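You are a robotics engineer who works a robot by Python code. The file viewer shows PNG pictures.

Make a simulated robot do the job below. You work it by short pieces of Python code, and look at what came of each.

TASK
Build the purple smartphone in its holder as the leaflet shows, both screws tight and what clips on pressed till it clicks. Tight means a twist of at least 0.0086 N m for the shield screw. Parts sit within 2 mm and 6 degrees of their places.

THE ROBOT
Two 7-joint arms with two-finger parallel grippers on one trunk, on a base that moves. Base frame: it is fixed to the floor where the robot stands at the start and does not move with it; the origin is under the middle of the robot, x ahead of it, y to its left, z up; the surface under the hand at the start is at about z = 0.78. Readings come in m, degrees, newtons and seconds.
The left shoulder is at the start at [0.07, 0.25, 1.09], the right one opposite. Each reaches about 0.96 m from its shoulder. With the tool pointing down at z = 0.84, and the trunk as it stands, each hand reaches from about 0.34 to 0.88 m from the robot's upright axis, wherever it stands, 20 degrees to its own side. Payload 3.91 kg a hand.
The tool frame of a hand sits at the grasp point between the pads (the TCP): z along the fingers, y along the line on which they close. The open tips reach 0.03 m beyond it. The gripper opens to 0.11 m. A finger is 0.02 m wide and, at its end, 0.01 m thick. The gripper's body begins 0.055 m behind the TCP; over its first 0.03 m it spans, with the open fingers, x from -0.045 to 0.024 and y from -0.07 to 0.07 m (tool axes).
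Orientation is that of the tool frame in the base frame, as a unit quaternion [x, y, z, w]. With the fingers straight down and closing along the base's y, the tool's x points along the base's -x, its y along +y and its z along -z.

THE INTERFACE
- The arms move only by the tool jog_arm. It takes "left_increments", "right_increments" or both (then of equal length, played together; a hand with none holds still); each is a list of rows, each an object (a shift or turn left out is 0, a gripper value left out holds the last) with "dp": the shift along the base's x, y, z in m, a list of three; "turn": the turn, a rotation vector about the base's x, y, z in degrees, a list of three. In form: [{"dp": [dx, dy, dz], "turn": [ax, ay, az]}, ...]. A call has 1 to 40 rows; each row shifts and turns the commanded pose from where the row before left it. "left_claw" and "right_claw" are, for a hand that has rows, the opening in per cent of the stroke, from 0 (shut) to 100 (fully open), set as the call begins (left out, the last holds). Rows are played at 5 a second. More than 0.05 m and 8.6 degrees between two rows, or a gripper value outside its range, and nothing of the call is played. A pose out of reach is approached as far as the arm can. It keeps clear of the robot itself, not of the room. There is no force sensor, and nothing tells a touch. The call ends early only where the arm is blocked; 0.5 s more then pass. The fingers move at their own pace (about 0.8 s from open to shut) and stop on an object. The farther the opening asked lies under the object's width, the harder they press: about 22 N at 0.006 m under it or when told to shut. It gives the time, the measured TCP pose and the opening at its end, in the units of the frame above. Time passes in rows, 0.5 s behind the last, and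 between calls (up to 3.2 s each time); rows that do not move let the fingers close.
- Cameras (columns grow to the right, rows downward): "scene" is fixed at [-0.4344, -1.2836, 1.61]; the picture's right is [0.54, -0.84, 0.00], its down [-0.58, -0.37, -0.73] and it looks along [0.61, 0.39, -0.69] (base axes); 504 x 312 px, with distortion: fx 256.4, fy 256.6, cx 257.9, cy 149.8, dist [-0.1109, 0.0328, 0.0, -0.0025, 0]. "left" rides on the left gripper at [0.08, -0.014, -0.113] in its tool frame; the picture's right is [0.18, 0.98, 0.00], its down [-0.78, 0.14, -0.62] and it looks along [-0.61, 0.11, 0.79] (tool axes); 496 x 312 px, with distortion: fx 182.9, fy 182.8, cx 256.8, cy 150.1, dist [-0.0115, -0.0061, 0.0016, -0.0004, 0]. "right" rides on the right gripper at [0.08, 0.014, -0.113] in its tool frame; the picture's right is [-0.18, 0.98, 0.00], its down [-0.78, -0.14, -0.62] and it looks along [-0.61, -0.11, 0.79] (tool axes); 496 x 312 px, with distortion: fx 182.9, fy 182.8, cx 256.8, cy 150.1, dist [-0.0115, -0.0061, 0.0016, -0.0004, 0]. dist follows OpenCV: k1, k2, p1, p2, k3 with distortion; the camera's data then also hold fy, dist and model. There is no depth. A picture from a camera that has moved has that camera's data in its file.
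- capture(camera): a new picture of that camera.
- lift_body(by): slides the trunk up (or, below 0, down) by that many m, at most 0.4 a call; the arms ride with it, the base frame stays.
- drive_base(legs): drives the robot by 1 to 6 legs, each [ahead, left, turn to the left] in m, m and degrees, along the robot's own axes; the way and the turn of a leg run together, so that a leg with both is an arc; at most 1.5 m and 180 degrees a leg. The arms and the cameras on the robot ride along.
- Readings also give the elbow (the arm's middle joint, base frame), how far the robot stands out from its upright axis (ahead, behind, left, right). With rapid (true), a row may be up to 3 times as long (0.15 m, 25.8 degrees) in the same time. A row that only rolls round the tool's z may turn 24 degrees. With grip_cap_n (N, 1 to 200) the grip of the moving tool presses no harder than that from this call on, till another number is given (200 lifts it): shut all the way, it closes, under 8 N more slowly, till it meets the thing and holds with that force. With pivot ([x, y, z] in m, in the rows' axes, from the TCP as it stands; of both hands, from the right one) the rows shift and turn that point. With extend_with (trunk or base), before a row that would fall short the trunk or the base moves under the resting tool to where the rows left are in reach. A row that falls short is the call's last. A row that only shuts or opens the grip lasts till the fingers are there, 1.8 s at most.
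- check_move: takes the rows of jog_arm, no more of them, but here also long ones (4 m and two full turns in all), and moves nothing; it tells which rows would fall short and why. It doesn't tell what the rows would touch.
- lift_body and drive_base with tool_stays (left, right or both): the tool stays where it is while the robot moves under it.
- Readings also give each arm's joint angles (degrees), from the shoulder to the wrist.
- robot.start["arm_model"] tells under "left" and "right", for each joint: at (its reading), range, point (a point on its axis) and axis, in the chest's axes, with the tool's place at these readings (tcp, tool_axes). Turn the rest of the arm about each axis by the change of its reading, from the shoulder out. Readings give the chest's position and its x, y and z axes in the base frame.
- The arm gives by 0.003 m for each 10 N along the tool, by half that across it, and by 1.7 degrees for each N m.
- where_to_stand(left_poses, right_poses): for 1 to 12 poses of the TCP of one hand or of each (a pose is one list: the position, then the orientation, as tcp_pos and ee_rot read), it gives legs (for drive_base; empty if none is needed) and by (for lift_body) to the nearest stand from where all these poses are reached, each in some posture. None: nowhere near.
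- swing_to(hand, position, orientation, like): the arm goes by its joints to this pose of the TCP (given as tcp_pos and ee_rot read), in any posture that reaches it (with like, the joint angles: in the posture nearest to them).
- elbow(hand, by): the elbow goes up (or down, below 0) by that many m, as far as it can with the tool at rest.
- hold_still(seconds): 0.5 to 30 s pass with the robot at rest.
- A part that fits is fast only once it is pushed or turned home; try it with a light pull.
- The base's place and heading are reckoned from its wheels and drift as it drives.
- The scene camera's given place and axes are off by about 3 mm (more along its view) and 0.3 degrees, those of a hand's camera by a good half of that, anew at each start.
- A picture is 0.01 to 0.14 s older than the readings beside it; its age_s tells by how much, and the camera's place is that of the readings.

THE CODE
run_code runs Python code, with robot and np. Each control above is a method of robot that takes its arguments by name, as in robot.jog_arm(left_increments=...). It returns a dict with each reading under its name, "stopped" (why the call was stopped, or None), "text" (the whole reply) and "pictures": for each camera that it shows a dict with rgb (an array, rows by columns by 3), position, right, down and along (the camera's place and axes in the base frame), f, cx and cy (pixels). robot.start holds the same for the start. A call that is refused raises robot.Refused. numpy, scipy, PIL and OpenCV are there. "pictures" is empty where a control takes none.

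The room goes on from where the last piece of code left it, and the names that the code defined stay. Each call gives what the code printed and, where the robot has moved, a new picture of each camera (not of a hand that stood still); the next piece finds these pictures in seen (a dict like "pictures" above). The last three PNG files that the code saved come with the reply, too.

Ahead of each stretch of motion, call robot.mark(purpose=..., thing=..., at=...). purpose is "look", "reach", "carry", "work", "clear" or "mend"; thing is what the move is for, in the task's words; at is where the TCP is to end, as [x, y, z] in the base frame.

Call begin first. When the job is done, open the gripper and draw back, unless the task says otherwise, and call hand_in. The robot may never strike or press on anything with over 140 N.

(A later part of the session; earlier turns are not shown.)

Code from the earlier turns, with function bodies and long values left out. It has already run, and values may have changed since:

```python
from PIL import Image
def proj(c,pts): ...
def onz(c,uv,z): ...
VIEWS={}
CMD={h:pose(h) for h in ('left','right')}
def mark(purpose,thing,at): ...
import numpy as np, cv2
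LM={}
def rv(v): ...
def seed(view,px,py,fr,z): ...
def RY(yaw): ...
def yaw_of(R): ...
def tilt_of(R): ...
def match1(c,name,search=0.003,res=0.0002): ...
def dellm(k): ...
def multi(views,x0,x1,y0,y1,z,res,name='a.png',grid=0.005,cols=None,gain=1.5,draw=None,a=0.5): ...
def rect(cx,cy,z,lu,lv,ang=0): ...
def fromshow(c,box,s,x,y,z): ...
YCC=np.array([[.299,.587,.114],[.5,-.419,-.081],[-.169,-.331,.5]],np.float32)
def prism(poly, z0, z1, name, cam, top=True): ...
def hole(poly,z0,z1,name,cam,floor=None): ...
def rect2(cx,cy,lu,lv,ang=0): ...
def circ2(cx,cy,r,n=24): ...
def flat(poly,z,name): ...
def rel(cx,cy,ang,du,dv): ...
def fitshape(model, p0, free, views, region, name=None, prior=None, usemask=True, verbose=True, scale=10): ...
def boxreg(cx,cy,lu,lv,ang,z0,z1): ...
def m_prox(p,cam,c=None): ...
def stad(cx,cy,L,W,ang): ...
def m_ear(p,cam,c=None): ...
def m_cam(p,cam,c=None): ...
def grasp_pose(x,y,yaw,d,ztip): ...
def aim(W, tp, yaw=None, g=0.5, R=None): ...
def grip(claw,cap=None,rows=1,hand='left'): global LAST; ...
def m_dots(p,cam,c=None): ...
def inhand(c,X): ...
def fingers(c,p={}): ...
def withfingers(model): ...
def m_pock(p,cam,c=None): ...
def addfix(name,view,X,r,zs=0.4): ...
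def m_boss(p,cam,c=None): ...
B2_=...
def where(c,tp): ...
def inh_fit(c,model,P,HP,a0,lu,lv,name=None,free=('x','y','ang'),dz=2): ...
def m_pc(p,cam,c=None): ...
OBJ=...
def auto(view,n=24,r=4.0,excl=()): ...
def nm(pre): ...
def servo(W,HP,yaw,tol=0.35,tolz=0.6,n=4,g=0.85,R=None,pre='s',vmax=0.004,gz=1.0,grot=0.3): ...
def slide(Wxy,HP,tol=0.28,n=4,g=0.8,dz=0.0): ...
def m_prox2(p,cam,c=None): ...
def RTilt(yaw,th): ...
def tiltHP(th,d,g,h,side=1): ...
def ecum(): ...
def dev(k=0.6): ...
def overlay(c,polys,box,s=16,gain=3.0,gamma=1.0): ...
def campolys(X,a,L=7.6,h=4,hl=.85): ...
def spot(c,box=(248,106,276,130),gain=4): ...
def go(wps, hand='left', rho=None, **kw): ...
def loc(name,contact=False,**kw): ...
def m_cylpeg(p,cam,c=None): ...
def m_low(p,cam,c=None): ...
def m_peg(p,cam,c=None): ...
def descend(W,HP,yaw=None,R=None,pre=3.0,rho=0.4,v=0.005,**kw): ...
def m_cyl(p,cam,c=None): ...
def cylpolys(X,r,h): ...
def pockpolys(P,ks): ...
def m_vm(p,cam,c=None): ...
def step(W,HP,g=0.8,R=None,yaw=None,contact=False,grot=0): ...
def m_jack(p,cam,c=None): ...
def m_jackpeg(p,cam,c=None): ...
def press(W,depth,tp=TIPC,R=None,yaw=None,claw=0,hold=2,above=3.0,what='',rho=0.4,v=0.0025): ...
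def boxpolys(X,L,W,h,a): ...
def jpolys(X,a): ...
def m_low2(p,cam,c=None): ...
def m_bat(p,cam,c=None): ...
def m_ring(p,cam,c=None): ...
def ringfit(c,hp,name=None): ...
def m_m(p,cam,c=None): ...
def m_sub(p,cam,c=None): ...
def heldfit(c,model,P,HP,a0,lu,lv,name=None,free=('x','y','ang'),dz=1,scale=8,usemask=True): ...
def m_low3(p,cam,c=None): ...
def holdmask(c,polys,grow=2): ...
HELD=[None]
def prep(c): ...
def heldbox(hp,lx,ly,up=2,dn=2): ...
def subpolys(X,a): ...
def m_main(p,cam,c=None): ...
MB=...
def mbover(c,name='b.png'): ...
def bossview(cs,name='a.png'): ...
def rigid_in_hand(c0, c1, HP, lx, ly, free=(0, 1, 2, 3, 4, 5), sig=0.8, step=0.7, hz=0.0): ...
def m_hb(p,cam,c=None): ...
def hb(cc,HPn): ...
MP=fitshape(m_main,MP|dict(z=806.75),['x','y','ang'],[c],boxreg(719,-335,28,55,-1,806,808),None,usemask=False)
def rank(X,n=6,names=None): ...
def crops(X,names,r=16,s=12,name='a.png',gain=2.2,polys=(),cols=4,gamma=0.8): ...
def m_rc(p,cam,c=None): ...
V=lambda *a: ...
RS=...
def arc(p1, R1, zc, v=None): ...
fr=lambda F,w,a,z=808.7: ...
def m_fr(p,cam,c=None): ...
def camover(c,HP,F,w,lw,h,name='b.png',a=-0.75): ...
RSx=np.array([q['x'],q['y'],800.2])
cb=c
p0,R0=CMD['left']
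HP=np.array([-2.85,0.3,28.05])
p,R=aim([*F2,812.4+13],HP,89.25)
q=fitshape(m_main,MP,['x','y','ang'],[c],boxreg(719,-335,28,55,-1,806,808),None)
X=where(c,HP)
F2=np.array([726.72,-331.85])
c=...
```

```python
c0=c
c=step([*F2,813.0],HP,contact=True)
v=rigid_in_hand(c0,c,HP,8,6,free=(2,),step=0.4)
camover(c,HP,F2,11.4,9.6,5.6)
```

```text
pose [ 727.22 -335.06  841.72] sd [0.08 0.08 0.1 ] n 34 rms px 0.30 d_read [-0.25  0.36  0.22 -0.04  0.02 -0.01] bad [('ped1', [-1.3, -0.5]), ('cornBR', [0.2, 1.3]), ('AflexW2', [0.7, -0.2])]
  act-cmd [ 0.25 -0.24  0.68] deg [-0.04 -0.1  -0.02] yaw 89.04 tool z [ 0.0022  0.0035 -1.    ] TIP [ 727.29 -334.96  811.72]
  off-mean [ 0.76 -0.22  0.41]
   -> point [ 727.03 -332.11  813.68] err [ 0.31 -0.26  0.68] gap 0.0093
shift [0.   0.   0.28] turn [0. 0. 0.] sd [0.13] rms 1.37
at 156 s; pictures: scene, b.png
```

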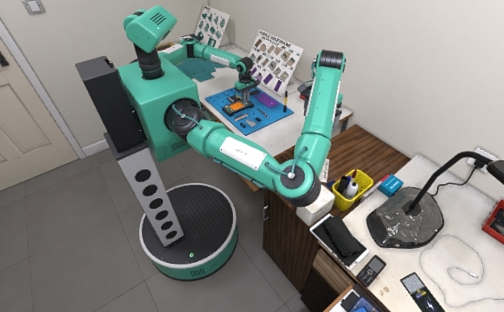

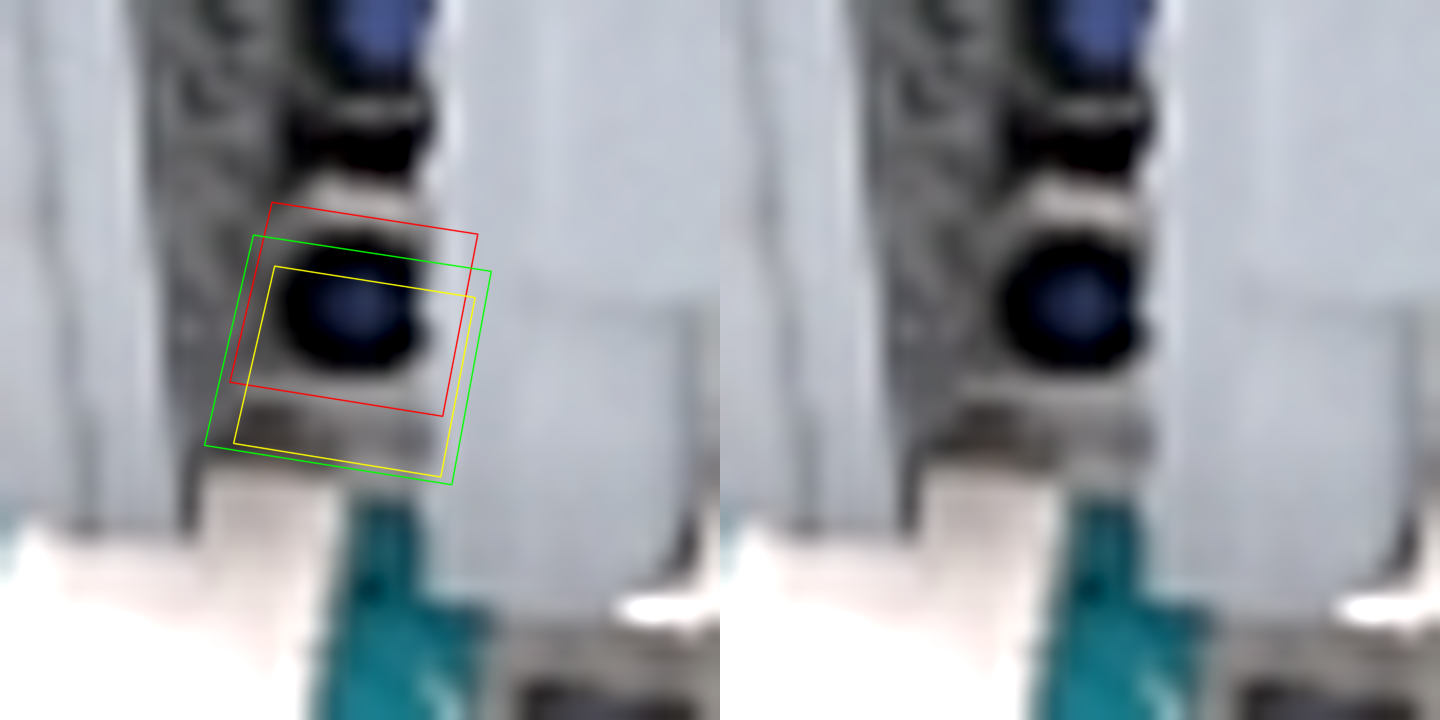

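```python
v=rigid_in_hand(c0,c,HP,11,6,free=(0,4),step=0.4,sig=0.6)
v=rigid_in_hand(c0,c,HP,8,6,free=(0,4),step=0.4,sig=0.6)
uv=proj(c,where(c,HP)*1e-3); print(uv)
for cc in (VIEWS['rs3'],c0,c):
    Y=cc['f32']@YCC[0]; x=int(round(uv[0])); y=int(round(uv[1]))
    print(np.round(Y[y-11:y+10,x-1:x+2].mean(1)[::-1]).astype(int))
crops(where(c,HP),[VIEWS['rs3'],c0,c],r=13,s=22,name='b.png',gain=2.4)
```

```text
shift [0.55 0.   0.  ] turn [ 0.   17.09  0.  ] sd [0.14 3.25] rms 3.29
shift [0.11 0.   0.  ] turn [0.   4.65 0.  ] sd [0.04 1.38] rms 0.93
[257.71903233 126.14388334]
[18 22 20 13 22 20  3  3  8 10  5  1 13 50 58 58 57 47 35 31 32]
[10  8  1  4 23 22  4  3  9 10  5  1 14 49 51 45 44 32 26 44 55]
[ 7  1 11 43 56 23  2  2  8 10  5  1 13 48 46 38 38 45 51 48 48]
at 156 s; pictures: b.png
```

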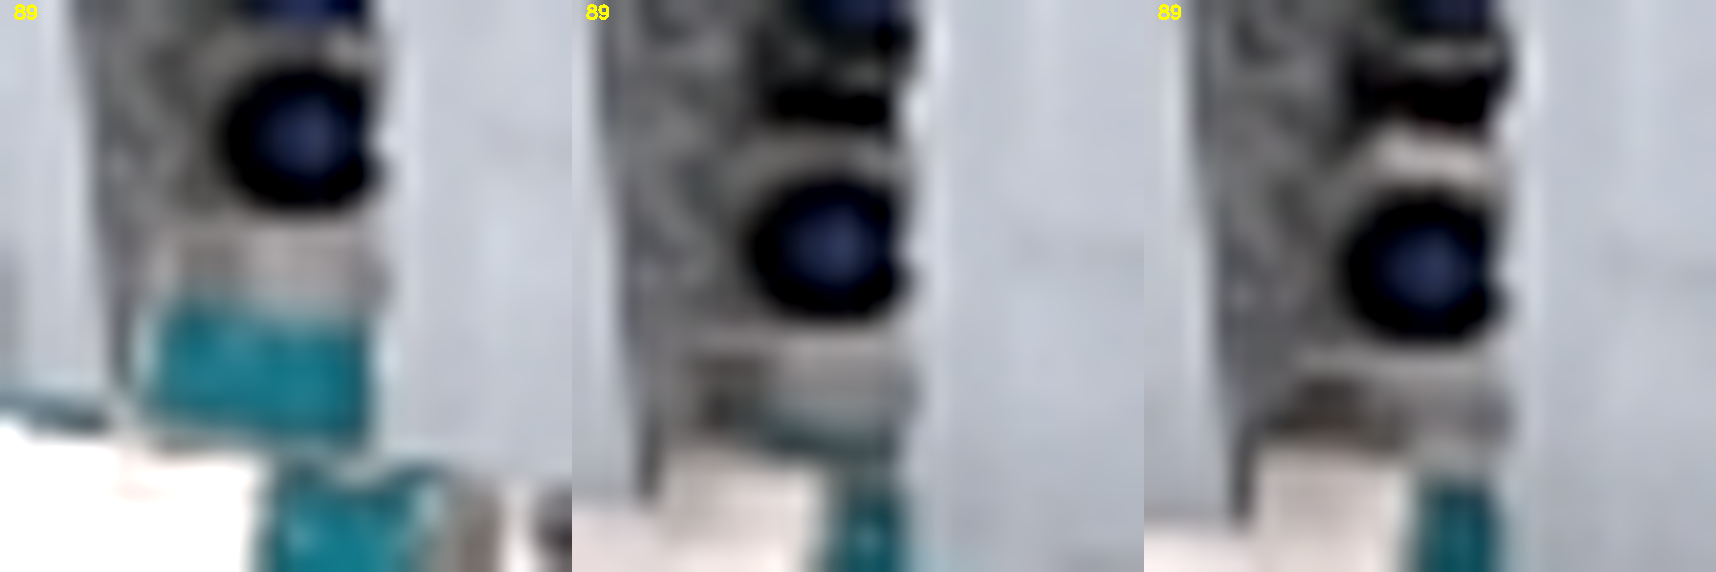

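```python
p0=CMD['left'][0]
go([(p0+np.array([-0.1,0.1,-0.9])*1e-3,None,0.003)],quiet=True); c=loc(nm('s'),n=4,contact=True); print(where(c,HP))
v=rigid_in_hand(c0,c,HP,7,5,free=(2,),step=0.4)
mark('clear','small rear camera',CMD['left'][0]+[0,0,0.008])
grip(12,cap=200); HELD[0]=None
p0=CMD['left'][0]; go([(p0+[0,-0.001,0.008],None,0.008)],quiet=True); c=loc('rs4')
RSp=fitshape(m_rc,RS|dict(x=726.9,y=-331.9,z=812.4,ang=-.8,h=3.7,W=9.6,L=9.6,ped=0),['x','y'],[c],boxreg(726.9,-331.9,9,9,-.8,812,812.4),'a.png',scale=16)
camover(c,inhand(c,[RSp['x'],RSp['y'],812.4]),F2,11.4,9.6,5.6)
```

```text
pose [ 727.29 -335.15  840.88] sd [0.08 0.08 0.1 ] n 34 rms px 0.35 d_read [-0.06 -0.5  -0.73 -0.03 -0.01  0.01] bad [('ped1', [-1.2, 0.0]), ('cornBR', [0.0, 1.2]), ('AflexW2', [0.8, -0.0]), ('AflexW3', [-1.0, -0.4]), ('AflexW4', [1.5, 0.2])]
  act-cmd [ 0.17 -0.19  0.06] deg [0.01 0.02 0.01] yaw 89.05 tool z [ 0.0018  0.0037 -1.    ] TIP [ 727.35 -335.04  810.88]
  off-mean [ 0.93 -0.41  0.47]
[ 727.0920263  -332.19698984  812.84089163]
shift [0.   0.   0.02] turn [0. 0. 0.] sd [0.08] rms 0.51
t=157.3 gap 0.013 None
pose [ 727.59 -336.29  848.88] sd [0.09 0.08 0.1 ] n 36 rms px 0.32 d_read [ 0.32  0.09  0.32 -0.03  0.08  0.03] bad [('ped1', [-1.0, -0.2]), ('cornBR', [0.0, 1.2]), ('AflexW5', [-1.7, -0.4])]
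  act-cmd [ 0.3  -0.13  0.  ] deg [0.02 0.06 0.03] yaw 89.09 tool z [ 0.0008  0.004  -1.    ] TIP [ 727.62 -336.17  818.88]
  off-mean [ 1.22 -0.54  0.48]
x=726.65(0.07) y=-331.85(0.07) rms 4.4
at 158 s; pictures: scene, left, a.png, b.png
```

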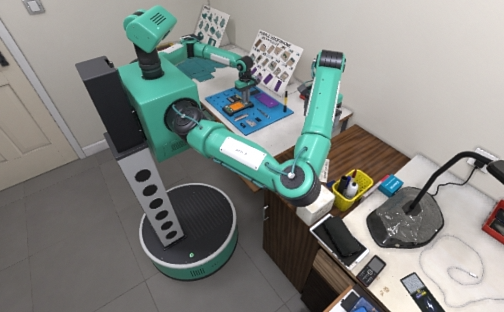

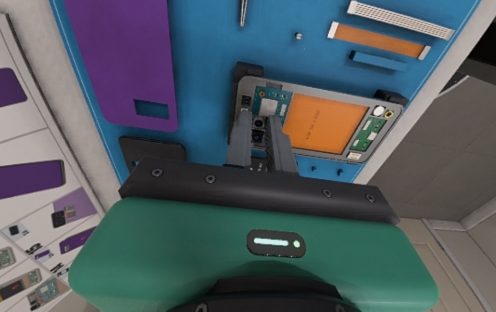

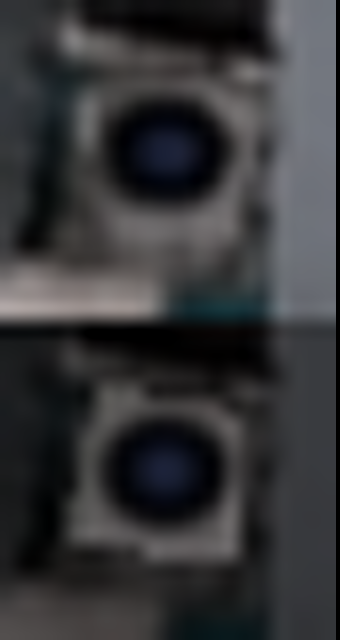

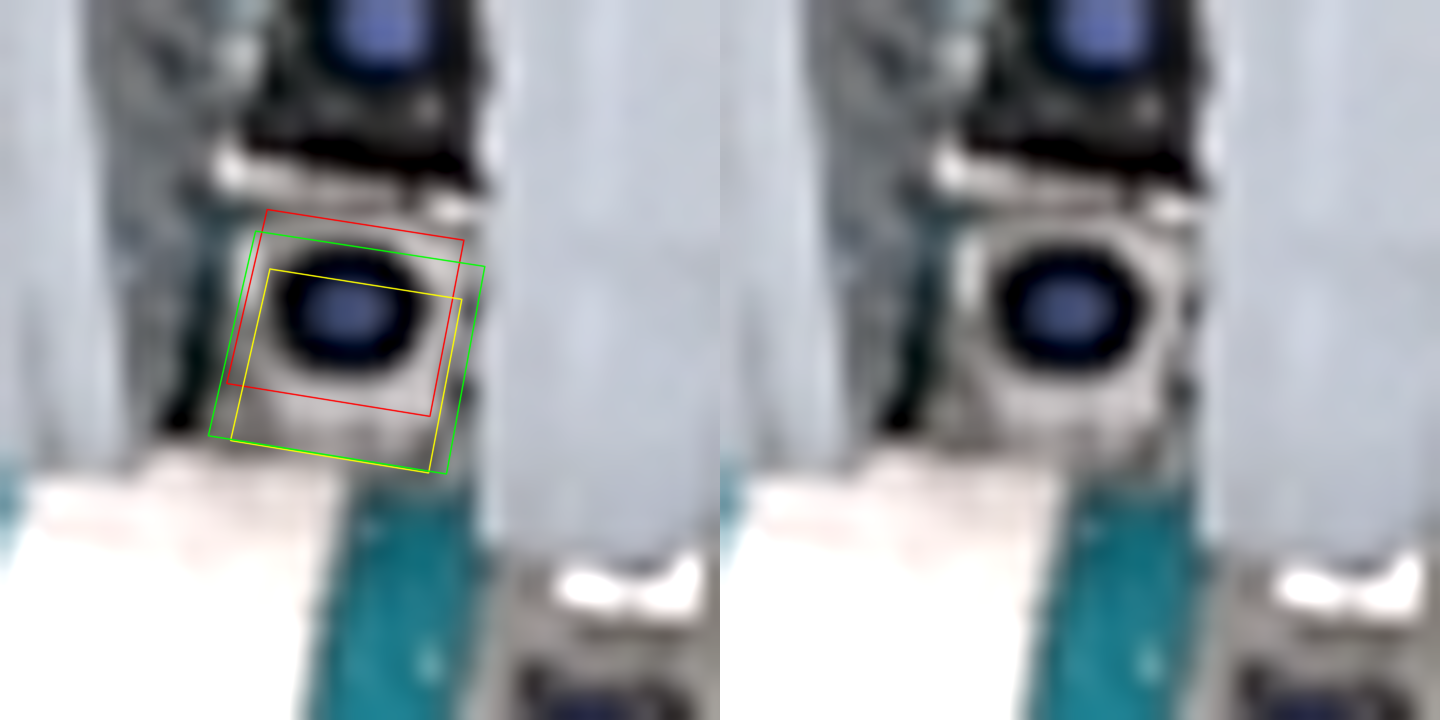

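```python
c=press([726.7,-335.3,812.2],3.3,what='small rear camera',above=3.5)
def m_batt(p,cam,c=None):
    a=p['ang']; o=[]
    if p.get('ped',1): o+=prism(rect2(p['x'],p['y'],p['W']*.6,p['L']*.6,a),787.1,p['z']-p['h'],'p',cam,top=False)
    o+=prism(rect2(p['x'],p['y'],p['W'],p['L'],a),p['z']-p['h'],p['z'],'b',cam)
    o+=flat(rect2(*rel(p['x'],p['y'],a,p['yu'],0),p['yw'],p['yl'],a),p['z'],'y')
    o+=flat(rect2(*rel(p['x'],p['y'],a,p['bu'],0),p['bw'],p['bl'],a),p['z'],'bar')
    return o
multi(V('rc3','rc1','rs1','mb4'),0.655,0.755,-0.290,-0.205,0.7986,0.0002,name='b.png',cols=2)
```

```text
pose [ 727.59 -335.85  843.8 ] sd [0.08 0.09 0.1 ] n 36 rms px 0.26 d_read [ 0.74  0.04  0.52 -0.08  0.07  0.02] bad [('ped1', [-1.0, 0.0]), ('cornBR', [0.2, 1.2])]
  act-cmd [ 0.5  -0.46  3.69] deg [ 0.05 -0.09 -0.01] yaw 89.08 tool z [ 0.0022  0.0037 -1.    ] TIP [ 727.65 -335.74  813.8 ]
  off-mean [ 0.99 -0.65  3.85]
   -> pressed at [ 727.25 -335.73  812.59] about 13 N
at 160 s; pictures: scene, left, b.png
```

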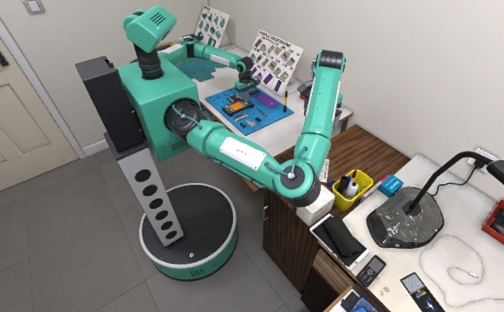

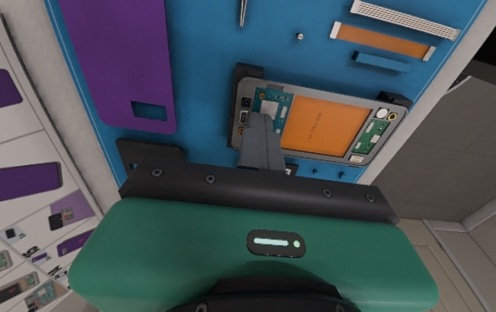

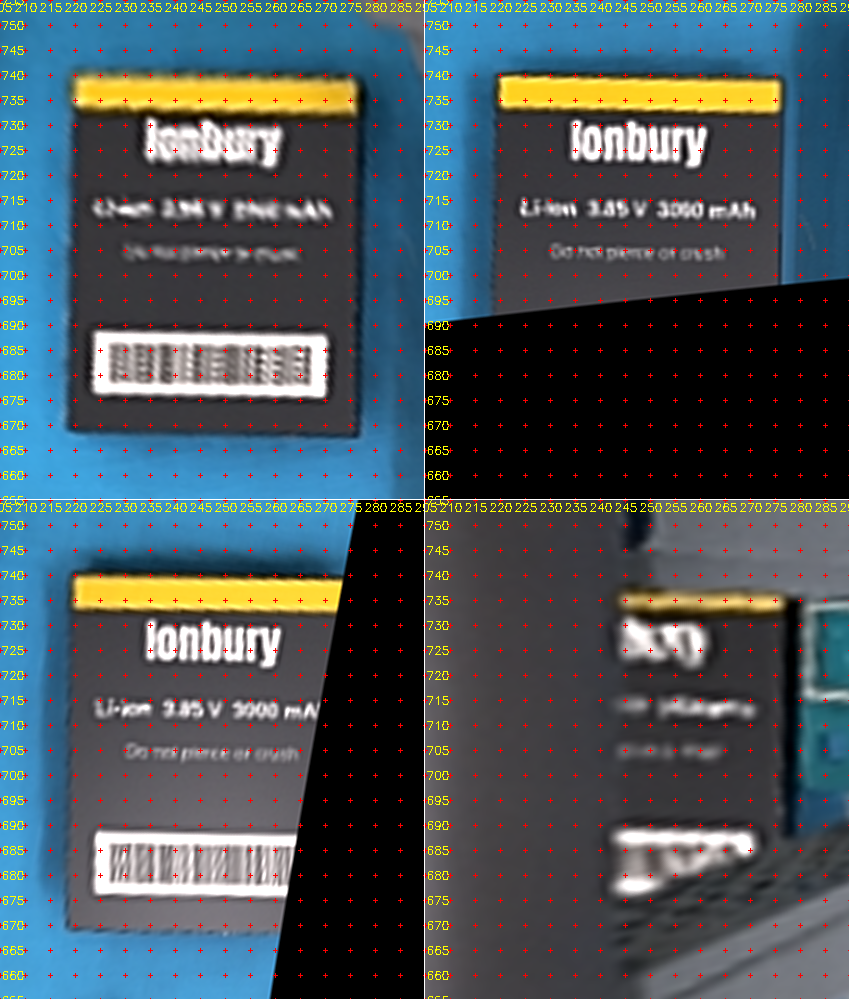

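```python
cP=c
BT=fitshape(m_batt,dict(x=704.2,y=-247.6,z=798.6,h=4.5,W=71.5,L=57.2,ang=-0.6,yu=32,yw=6.6,yl=56,bu=-22,bw=12.5,bl=46.5),['x','y','z','h','W','L','ang','yu','yw','yl','bu','bw','bl'],V('rc3','rc1','rs1','rc4','m2','f9','mb1'),boxreg(704.2,-247.6,77,63,-0.6,794,798.6),'a.png',scale=3)
def m_bay(p,cam,c=None): return flat(rect2(p['x'],p['y'],p['W']+8,p['L']+8,p['ang']),p['z'],'deck')+hole(rect2(p['x'],p['y'],p['W'],p['L'],p['ang']),p['z']-p['h'],p['z'],'c',cam)
for vs in (['rs3','rs4'],['rc3','rc4'],['rs3','rs4','rc3','rc4','f4','q1']):
    BY=fitshape(m_bay,dict(x=665.0,y=-334.4,z=808.2,h=2.7,W=72.4,L=58.4,ang=-1),['x','y','W','L','ang'],V(*vs),boxreg(665,-334.4,74.5,63,-1,808,808.2),'b.png',scale=3)
```

```text
x=704.22(0.05) y=-247.42(0.03) z=798.75(0.04) h=4.23(0.28) W=71.71(0.09) L=57.73(0.09) ang=-0.94(0.03) yu=31.96(0.05) yw=6.08(0.03) yl=55.86(0.08) bu=-22.04(0.05) bw=12.67(0.03) bl=46.78(0.07) rms 14.5
x=664.15(0.02) y=-334.20(0.02) W=71.47(0.04) L=57.89(0.03) ang=-0.83(0.03) rms 5.3
x=664.40(0.06) y=-334.20(0.01) W=72.54(0.11) L=57.18(0.02) ang=-0.95(0.03) rms 5.7
x=664.58(0.01) y=-334.30(0.01) W=72.24(0.02) L=57.76(0.02) ang=-0.94(0.02) rms 5.7
at 160 s; pictures: b.png
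```

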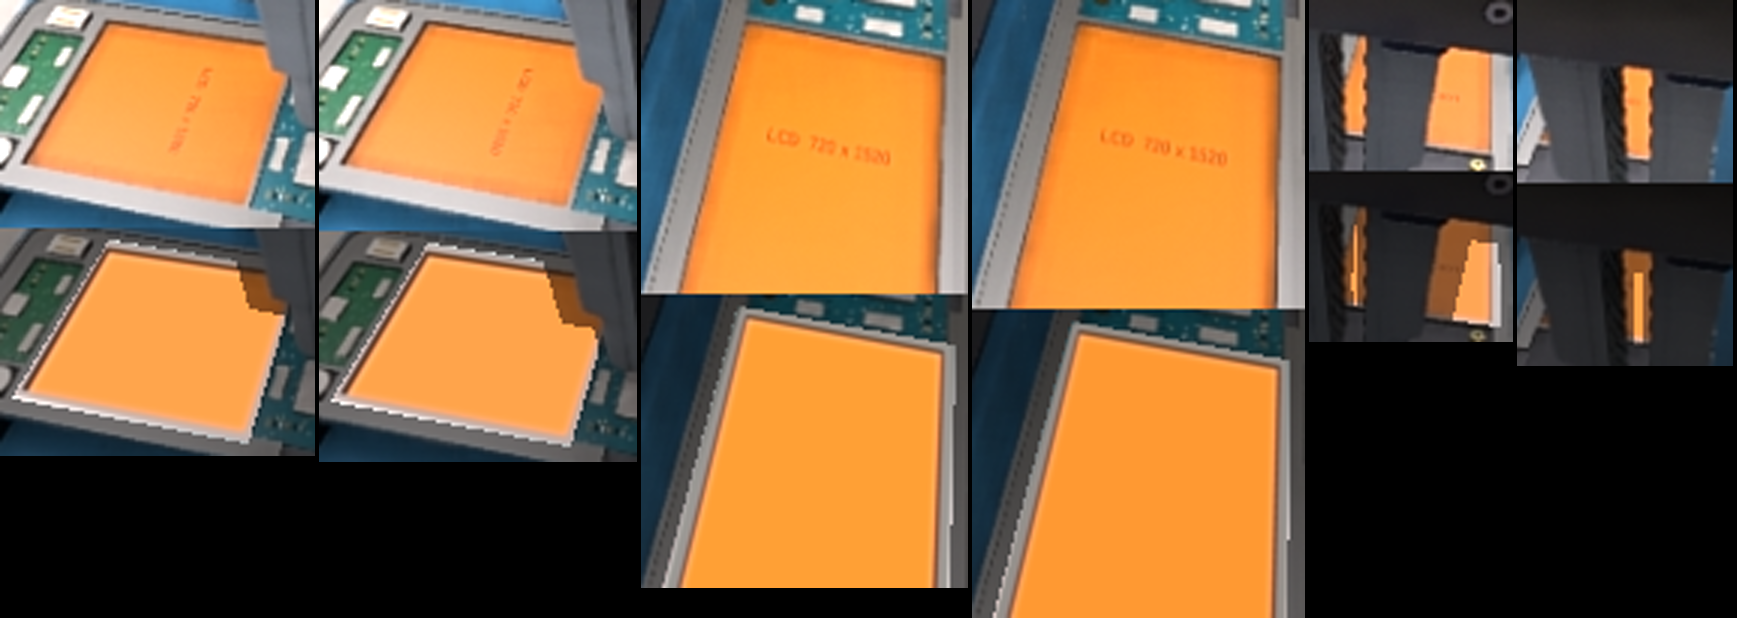

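```python
def profile(c,cx,cy,ang,side,half,span,z,rng=4.0,bin=0.2,ch=None,usemask=True):
    # brightness across an edge, from raw pixels dropped on the plane z; side: '+u','-u','+v','-v'
    H,Wd=c['f32'].shape[:2]; yy,xx=np.mgrid[0:H,0:Wd]; X=onz(c,np.c_[xx.ravel(),yy.ravel()].astype(float),z*1e-3)*1e3
    ca,sa=np.cos(np.radians(ang)),np.sin(np.radians(ang)); du=(X[:,0]-cx)*ca+(X[:,1]-cy)*sa; dv=-(X[:,0]-cx)*sa+(X[:,1]-cy)*ca
    n,t=(du,dv) if side[1]=='u' else (dv,du); s=1 if side[0]=='+' else -1; n=n*s
    ok=(np.abs(n-half)<rng)&(t>span[0])&(t<span[1])
    if usemask and 'mask' in c: ok&=c['mask'].ravel()==0
    Y=(c['f32']@(YCC[0] if ch is None else np.array(ch))).ravel()
    return n[ok],Y[ok]
def plotprof(rows,name='a.png',w=420,h=260):
    ims=[]
    for row in rows:
        r=[]
        for lab,(n,Y),half,rng in row:
            im=np.full((h,w,3),255,np.uint8)
            for k in np.arange(np.ceil((half-rng)*2)/2,half+rng,0.5):
                x=int((k-half+rng)/(2*rng)*w); cv2.line(im,(x,0),(x,h),(200,200,200) if k%1 else (140,140,140),1)
                if k%1==0: cv2.putText(im,'%d'%k,(x+1,h-3),0,0.38,(0,0,0),1)
            if len(n):
                lo,hi=np.percentile(Y,[0.5,99.5])
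                for a,b in zip(n,Y): cv2.circle(im,(int((a-half+rng)/(2*rng)*w),int(h-20-(b-lo)/(hi-lo+1e-6)*(h-45))),1,(200,0,0),-1)
            cv2.putText(im,lab,(3,14),0,0.5,(0,0,200),1); r.append(im)
        ims.append(np.hstack(r))
    Image.fromarray(np.vstack(ims)).save(name)
rows=[]
for k in ('rs4','rc4','mi1','sb4'):
    rows.append([(k+' '+s,profile(VIEWS[k],664.5,-334.35,-0.9,s,hf,sp,808.2),hf,4) for s,hf,sp in (('-u',36,(-20,20)),('+u',36,(-26,26)),('-v',29,(-25,25)),('+v',29,(-25,25)))])
plotprof(rows)
rows=[]
for k in ('rc4','rs1','m2'):
    rows.append([(k+' '+s,profile(VIEWS[k],704.22,-247.42,-0.94,s,hf,sp,798.7),hf,4) for s,hf,sp in (('-u',36,(-20,20)),('+u',36,(-24,24)),('-v',29,(-12,15)),('+v',29,(-12,15)))])
plotprof(rows,'b.png')
```

```text
at 160 s; pictures: a.png, b.png
```

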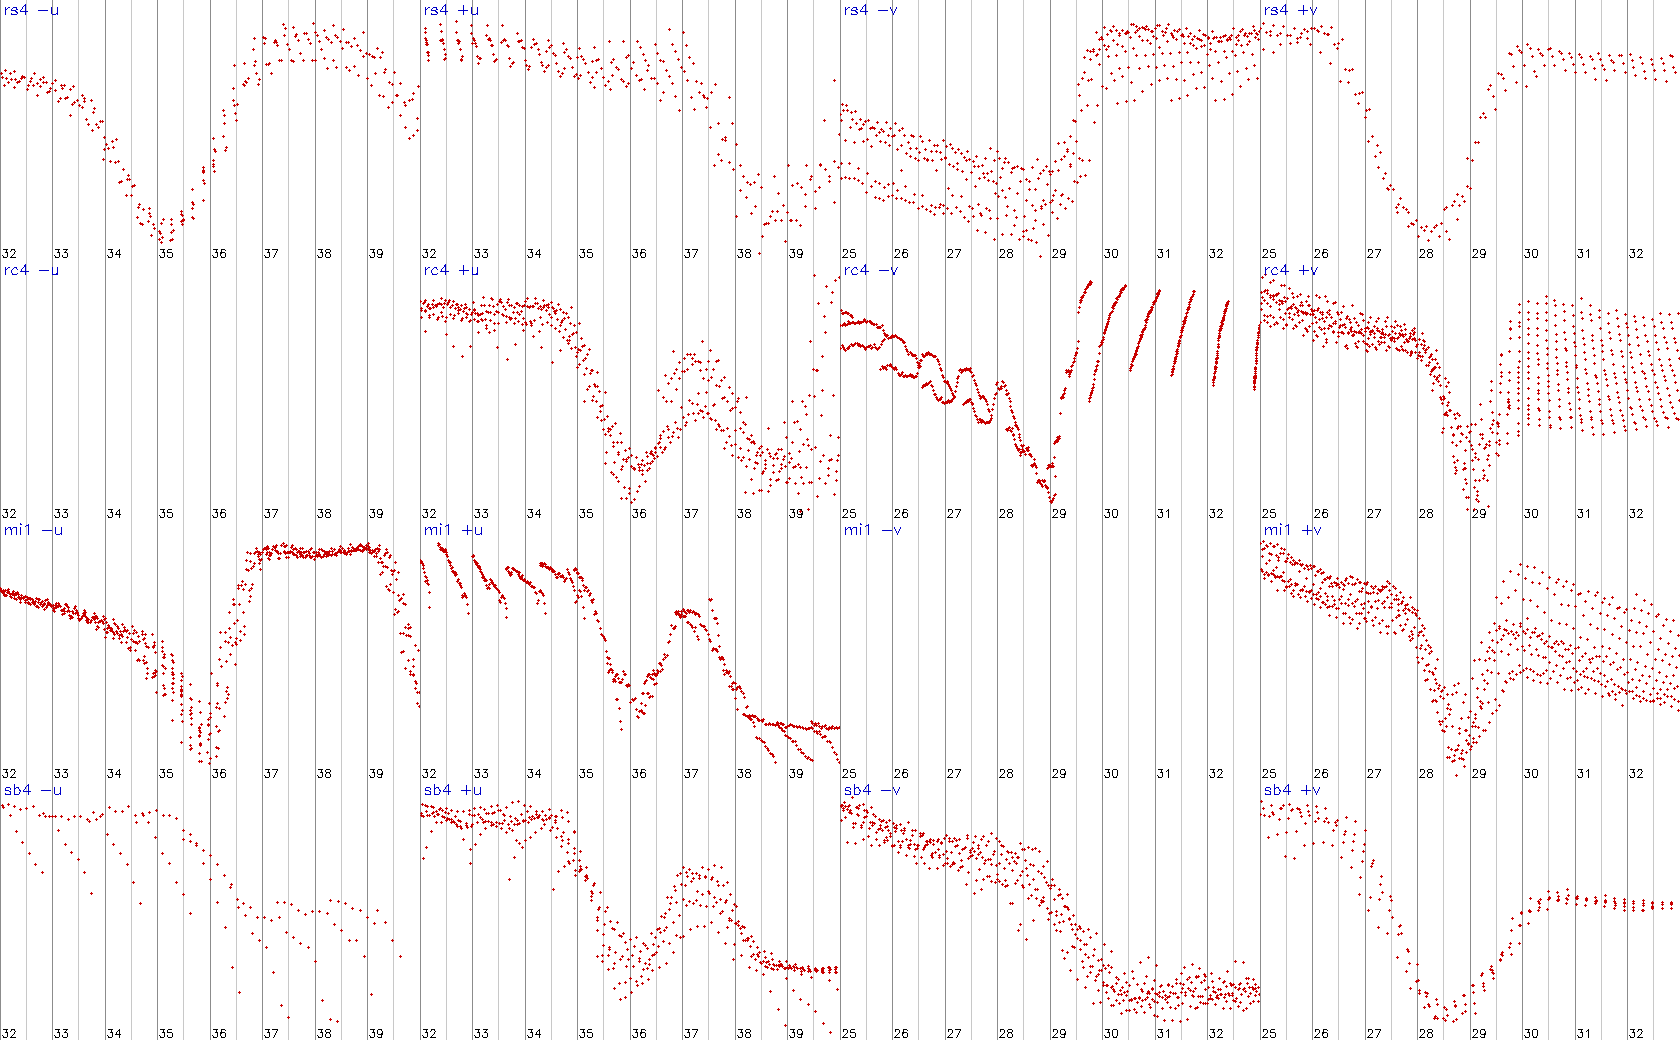

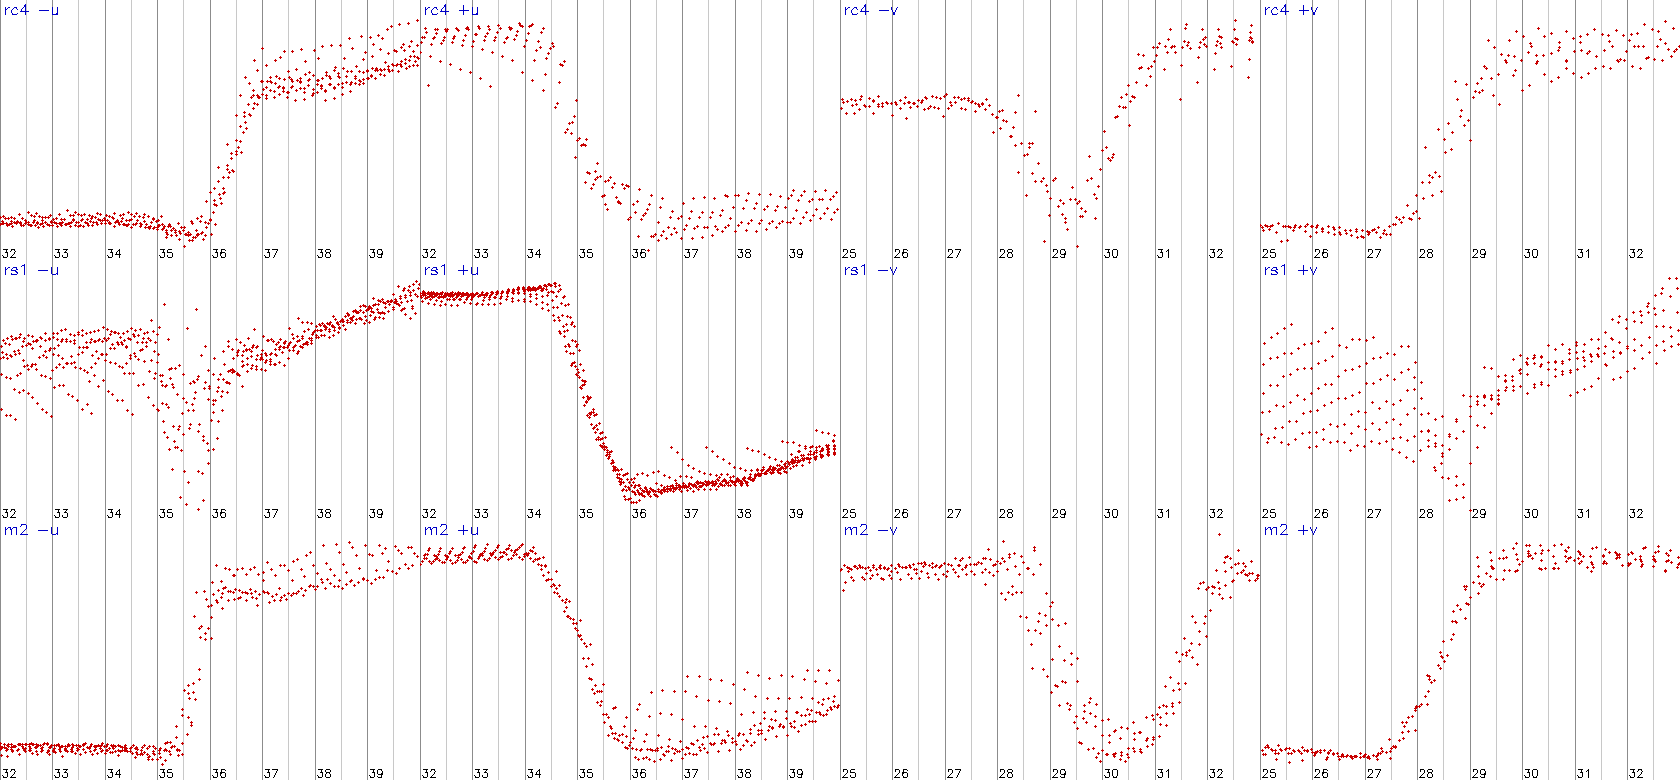

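```python
BAY=np.array([664.68,-334.4])
W=np.array([BT['x'],BT['y'],798.7]); HP=np.array([0,0.3,28.7]); p,R=aim(W+[0,0,12],HP,89.06)
mark('reach','battery',p-[0,0,0.012])
w=arc(p,R,0.858)
go(w[:1],quiet=True); go(w[1:],claw=75,rho=0.4,grip_cap_n=200)
c=loc('bt1',ba=1)
q=fitshape(m_batt,BT,['x','y','ang'],[c],boxreg(704.2,-247.6,77,63,-0.6,794,798.6),'a.png',scale=5)
```

```text
t=161.8 p [ 0.7031 -0.2474  0.8361] err mm [-1.4  0.  -3.3] deg [-0.22  0.29 -0.01] gap 0.0835 q [83.1, 49.3, -90.9, 114.3, -96.6, 86.0, -26.0]
pose [ 703.48 -247.58  837.41] sd [0.09 0.08 0.15] n 15 rms px 0.09 d_read [ 0.21  0.17  0.32 -0.01  0.02  0.04] bad []
  act-cmd [-1.   -0.11 -1.99] deg [-0.29  0.24 -0.  ] yaw 89.07 tool z [-0.003  -0.0032 -1.    ] TIP [ 703.39 -247.68  807.42]
  off-mean [-0.61 -0.37 -1.39]
x=704.31(0.03) y=-247.54(0.06) ang=-0.99(0.09) rms 13.5
at 162 s; pictures: scene, left, a.png
```

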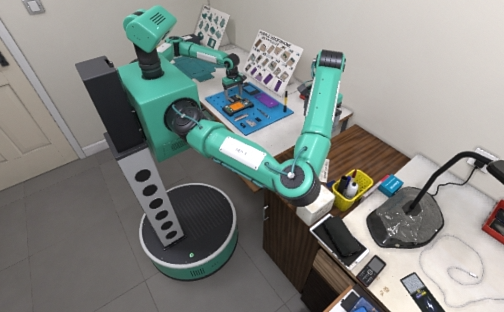

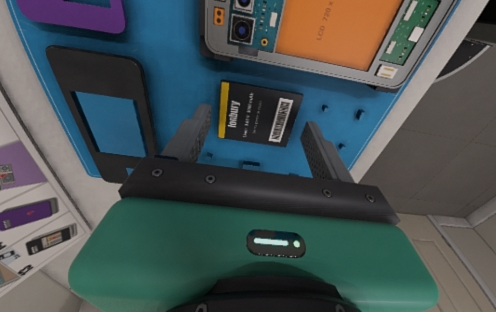

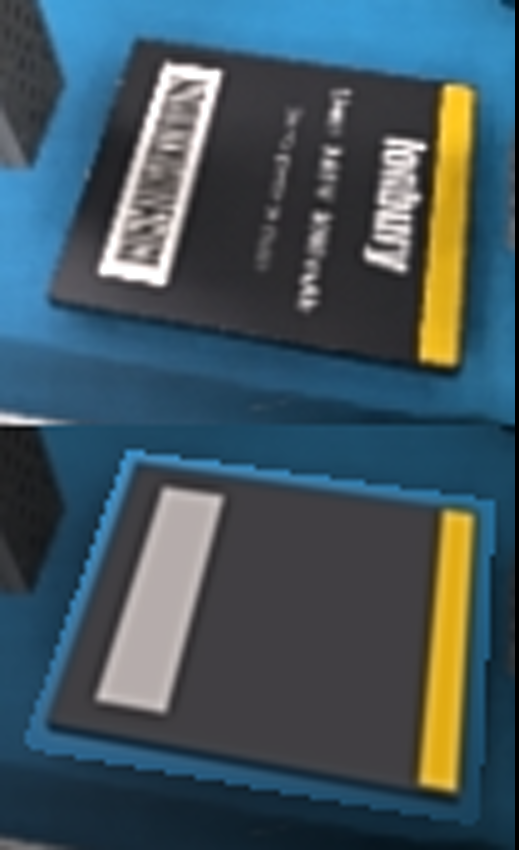

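```python
BTx=np.array([704.27,-247.48,798.7])
auto('bt1',excl=('batt',))
c=descend(BTx,HP,89.03); print(inhand(c,BTx))
```

```text
auto {'phone': 10, 'mid': 3, 'cover': 2}
pose [ 705.37 -247.61  827.57] sd [0.06 0.05 0.1 ] n 23 rms px 0.12 d_read [ 0.39 -1.24  0.18 -0.04  0.03  0.04] bad []
  act-cmd [ 0.76 -0.17  0.17] deg [-0.05  0.08  0.04] yaw 89.09 tool z [-0.0029 -0.0025 -1.    ] TIP [ 705.28 -247.69  797.57]
  off-mean [ 0.51 -0.3  -0.38]
   -> point [ 704.99 -247.68  798.87] err [ 0.72 -0.2   0.17] in tool [ 0.19 -0.72 -0.17] gap 0.0835
[-0.19018543  1.01764743 28.87453859]
at 163 s; pictures: scene, left
```

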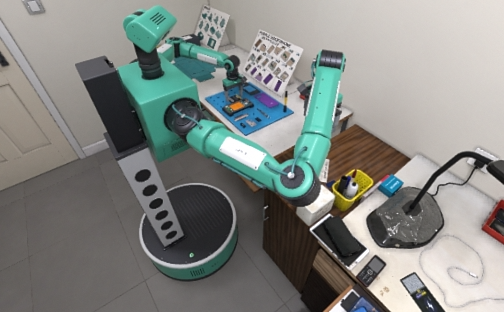

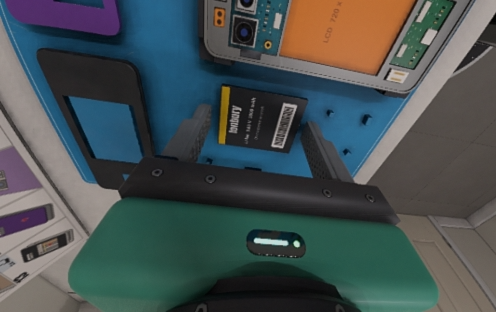

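```python
cb=c
for k in ['bar1','bar2','btxt','ionq','ionq2']: LM[k]['on']=False
OBJ.pop('batt')
grip(0,cap=12); HP0=inhand(cb,BTx); HELD[0]=heldbox([0,0.3,28.8],60,74,1,5)
c=loc('bt2')
v=rigid_in_hand(cb,c,HP0,50,64,step=1.0)
HP=HP0+v[:3]; print(HP, where(c,HP))
HPf,da=heldfit(c,m_batt,BT,HP,-90,66,60,'a.png',dz=1,scale=5,usemask=False)
```

```text
t=163.5 gap 0.0717 None
pose [ 705.55 -247.62  827.83] sd [0.07 0.05 0.13] n 18 rms px 0.13 d_read [ 0.65 -0.94  0.12 -0.05  0.03  0.14] bad []
  act-cmd [ 0.18 -0.01  0.26] deg [0.13 0.19 0.01] yaw 89.11 tool z [-0.0063 -0.0002 -1.    ] TIP [ 705.36 -247.62  797.83]
  off-mean [ 0.51 -0.3   0.07]
shift [ 0.03 -0.82  0.2 ] turn [0.23 0.09 0.11] sd [0.11 0.04 0.19 0.33 0.31 0.12] rms 3.89
[-0.16346231  0.19770225 29.07386243] [ 705.17398451 -247.45828403  798.75528866]
x=705.25(0.04) y=-247.52(0.07) ang=-1.04(0.11) rms 14.0
  in hand [-0.1   0.12 29.07] dang -0.15
at 164 s; pictures: scene, left, a.png
```

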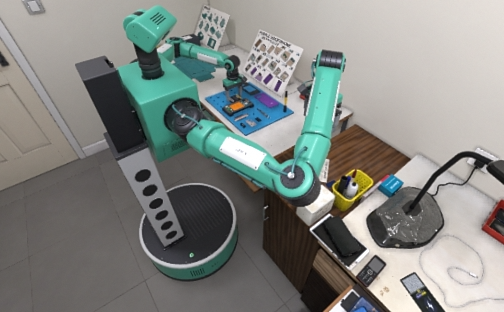

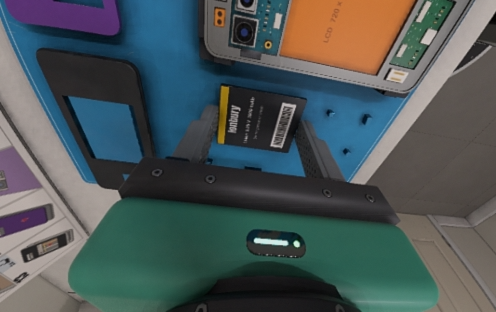

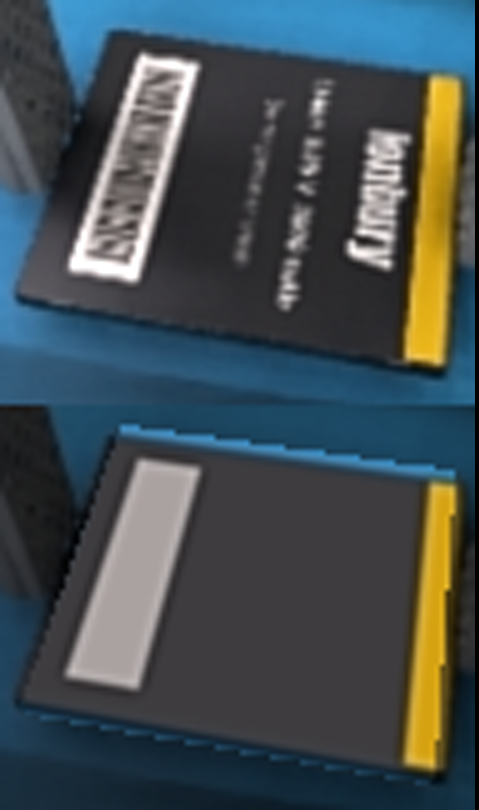

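```python
HP=np.array([-0.13,0.17,29.05])
p,R=aim([*BAY,821.5],HP,89.2)
mark('carry','battery',p-[0,0,0.0105])
go(arc(p,R,0.858),rho=0.4,vmax=0.03)
c=loc('bt3',ba=1)
v=rigid_in_hand(VIEWS['bt2'],c,HP,50,64,step=1.0); print(where(c,HP))
def batover(c,HP,name='b.png'):
    X=where(c,HP); a=yaw_of(c['R'])-90.13
    polys=boxpolys(X,71.7,57.6,4.4,a)+[(np.c_[rect2(*BAY,72.8,58.6,-0.92),np.full(4,808.2)],(0,255,0))]
    uv=proj(c,X*1e-3).round().astype(int); Image.fromarray(overlay(c,polys,(uv[0]-62,uv[1]-52,uv[0]+62,uv[1]+38),s=11,gain=1.7)).save(name)
batover(c,HP)
plotprof([[('bay '+s,profile(c,*BAY,-0.92,s,hf,sp,808.2,usemask=False),hf,4) for s,hf,sp in (('-u',36,(-27,-22)),('+u',36,(-27,-23)),('-v',29,(-30,30)))]])
```

```text
t=165.6 p [ 0.6648 -0.3329  0.8527] err mm [-0.2  1.6  2.2] deg [-0.25 -0.14 -0.18] gap 0.0713 q [84.2, 39.5, -90.5, 118.8, -96.1, 88.1, -11.8]
pose [ 665.16 -333.04  852.55] sd [0.12 0.1  0.17] n 15 rms px 0.15 d_read [ 0.75  0.   -0.24 -0.01  0.   -0.  ] bad []
  act-cmd [0.22 1.49 2.  ] deg [-0.24 -0.15 -0.15] yaw 89.00 tool z [-0.0006 -0.0043 -1.    ] TIP [ 665.14 -333.17  822.55]
  off-mean [0.41 1.36 2.05]
shift [ 0.06  0.01 -0.05] turn [ 0.18 -0.    0.04] sd [0.04 0.01 0.06 0.1  0.09 0.04] rms 1.64
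[ 664.97015421 -333.03766652  823.49758738]
at 166 s; pictures: scene, left, b.png, a.png
```

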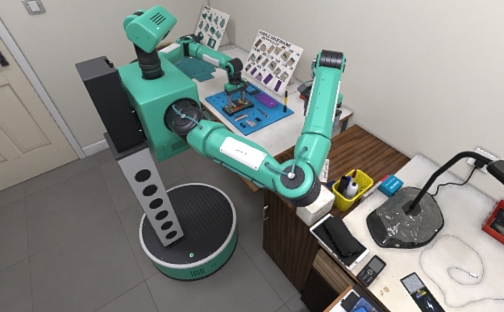

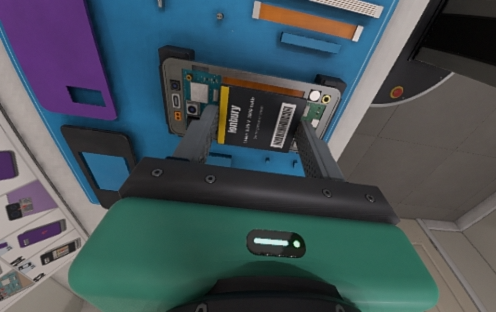

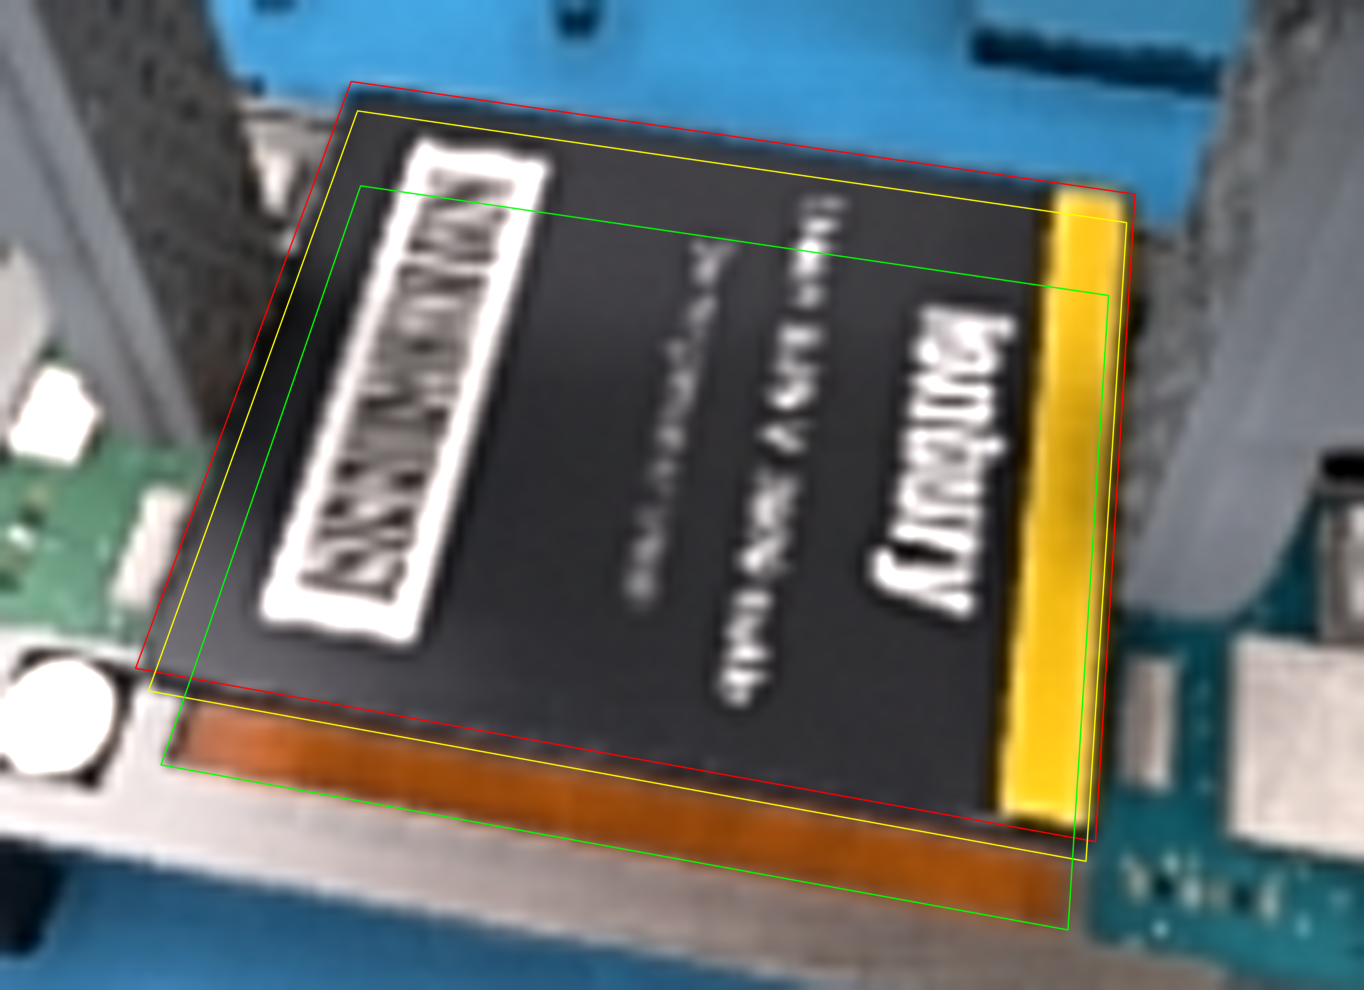

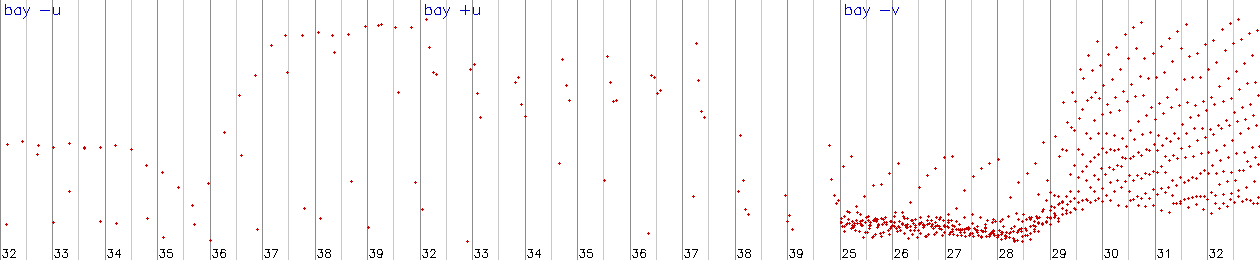

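```python
auto('bt3')
c=descend([*BAY,814.2],HP,89.2,rho=0.7)
if np.abs(where(c,HP)[:2]-BAY).max()>0.4: c=slide(BAY,HP,tol=0.4,n=1,g=0.9,dz=813.5-where(c,HP)[2])
batover(c,HP)
```

```text
auto {'phone': 10, 'flexO': 2, 'flexW': 4, 'cover': 5, 'mid': 1}
pose [ 665.12 -334.02  843.27] sd [0.08 0.08 0.11] n 30 rms px 0.18 d_read [ 0.01 -0.34 -0.55 -0.04  0.02  0.03] bad [('AflexW2', [0.8, 0.2])]
  act-cmd [0.26 0.44 0.02] deg [ 0.21 -0.17  0.19] yaw 89.29 tool z [ 0.0027  0.0015 -1.    ] TIP [ 665.2  -333.98  813.27]
  off-mean [0.54 1.4  1.07]
   -> point [ 665.03 -333.85  814.22] err [0.35 0.55 0.02] in tool [-0.55 -0.34 -0.02] gap 0.0713
pose [ 664.7  -334.89  842.43] sd [0.08 0.08 0.11] n 30 rms px 0.25 d_read [ 0.09 -0.1  -0.21 -0.03 -0.02  0.07] bad [('cornm', [0.1, 0.7]), ('AflexW4', [1.3, 0.2])]
  act-cmd [-0.1  -0.36 -0.12] deg [0.03 0.01 0.04] yaw 89.33 tool z [ 0.0026  0.0021 -1.    ] TIP [ 664.78 -334.82  812.43]
  off-mean [0.44 1.02 0.95]
   -> point [ 664.61 -334.69  813.38] err [-0.07 -0.29] gap 0.0713
at 167 s; pictures: scene, left, b.png
```

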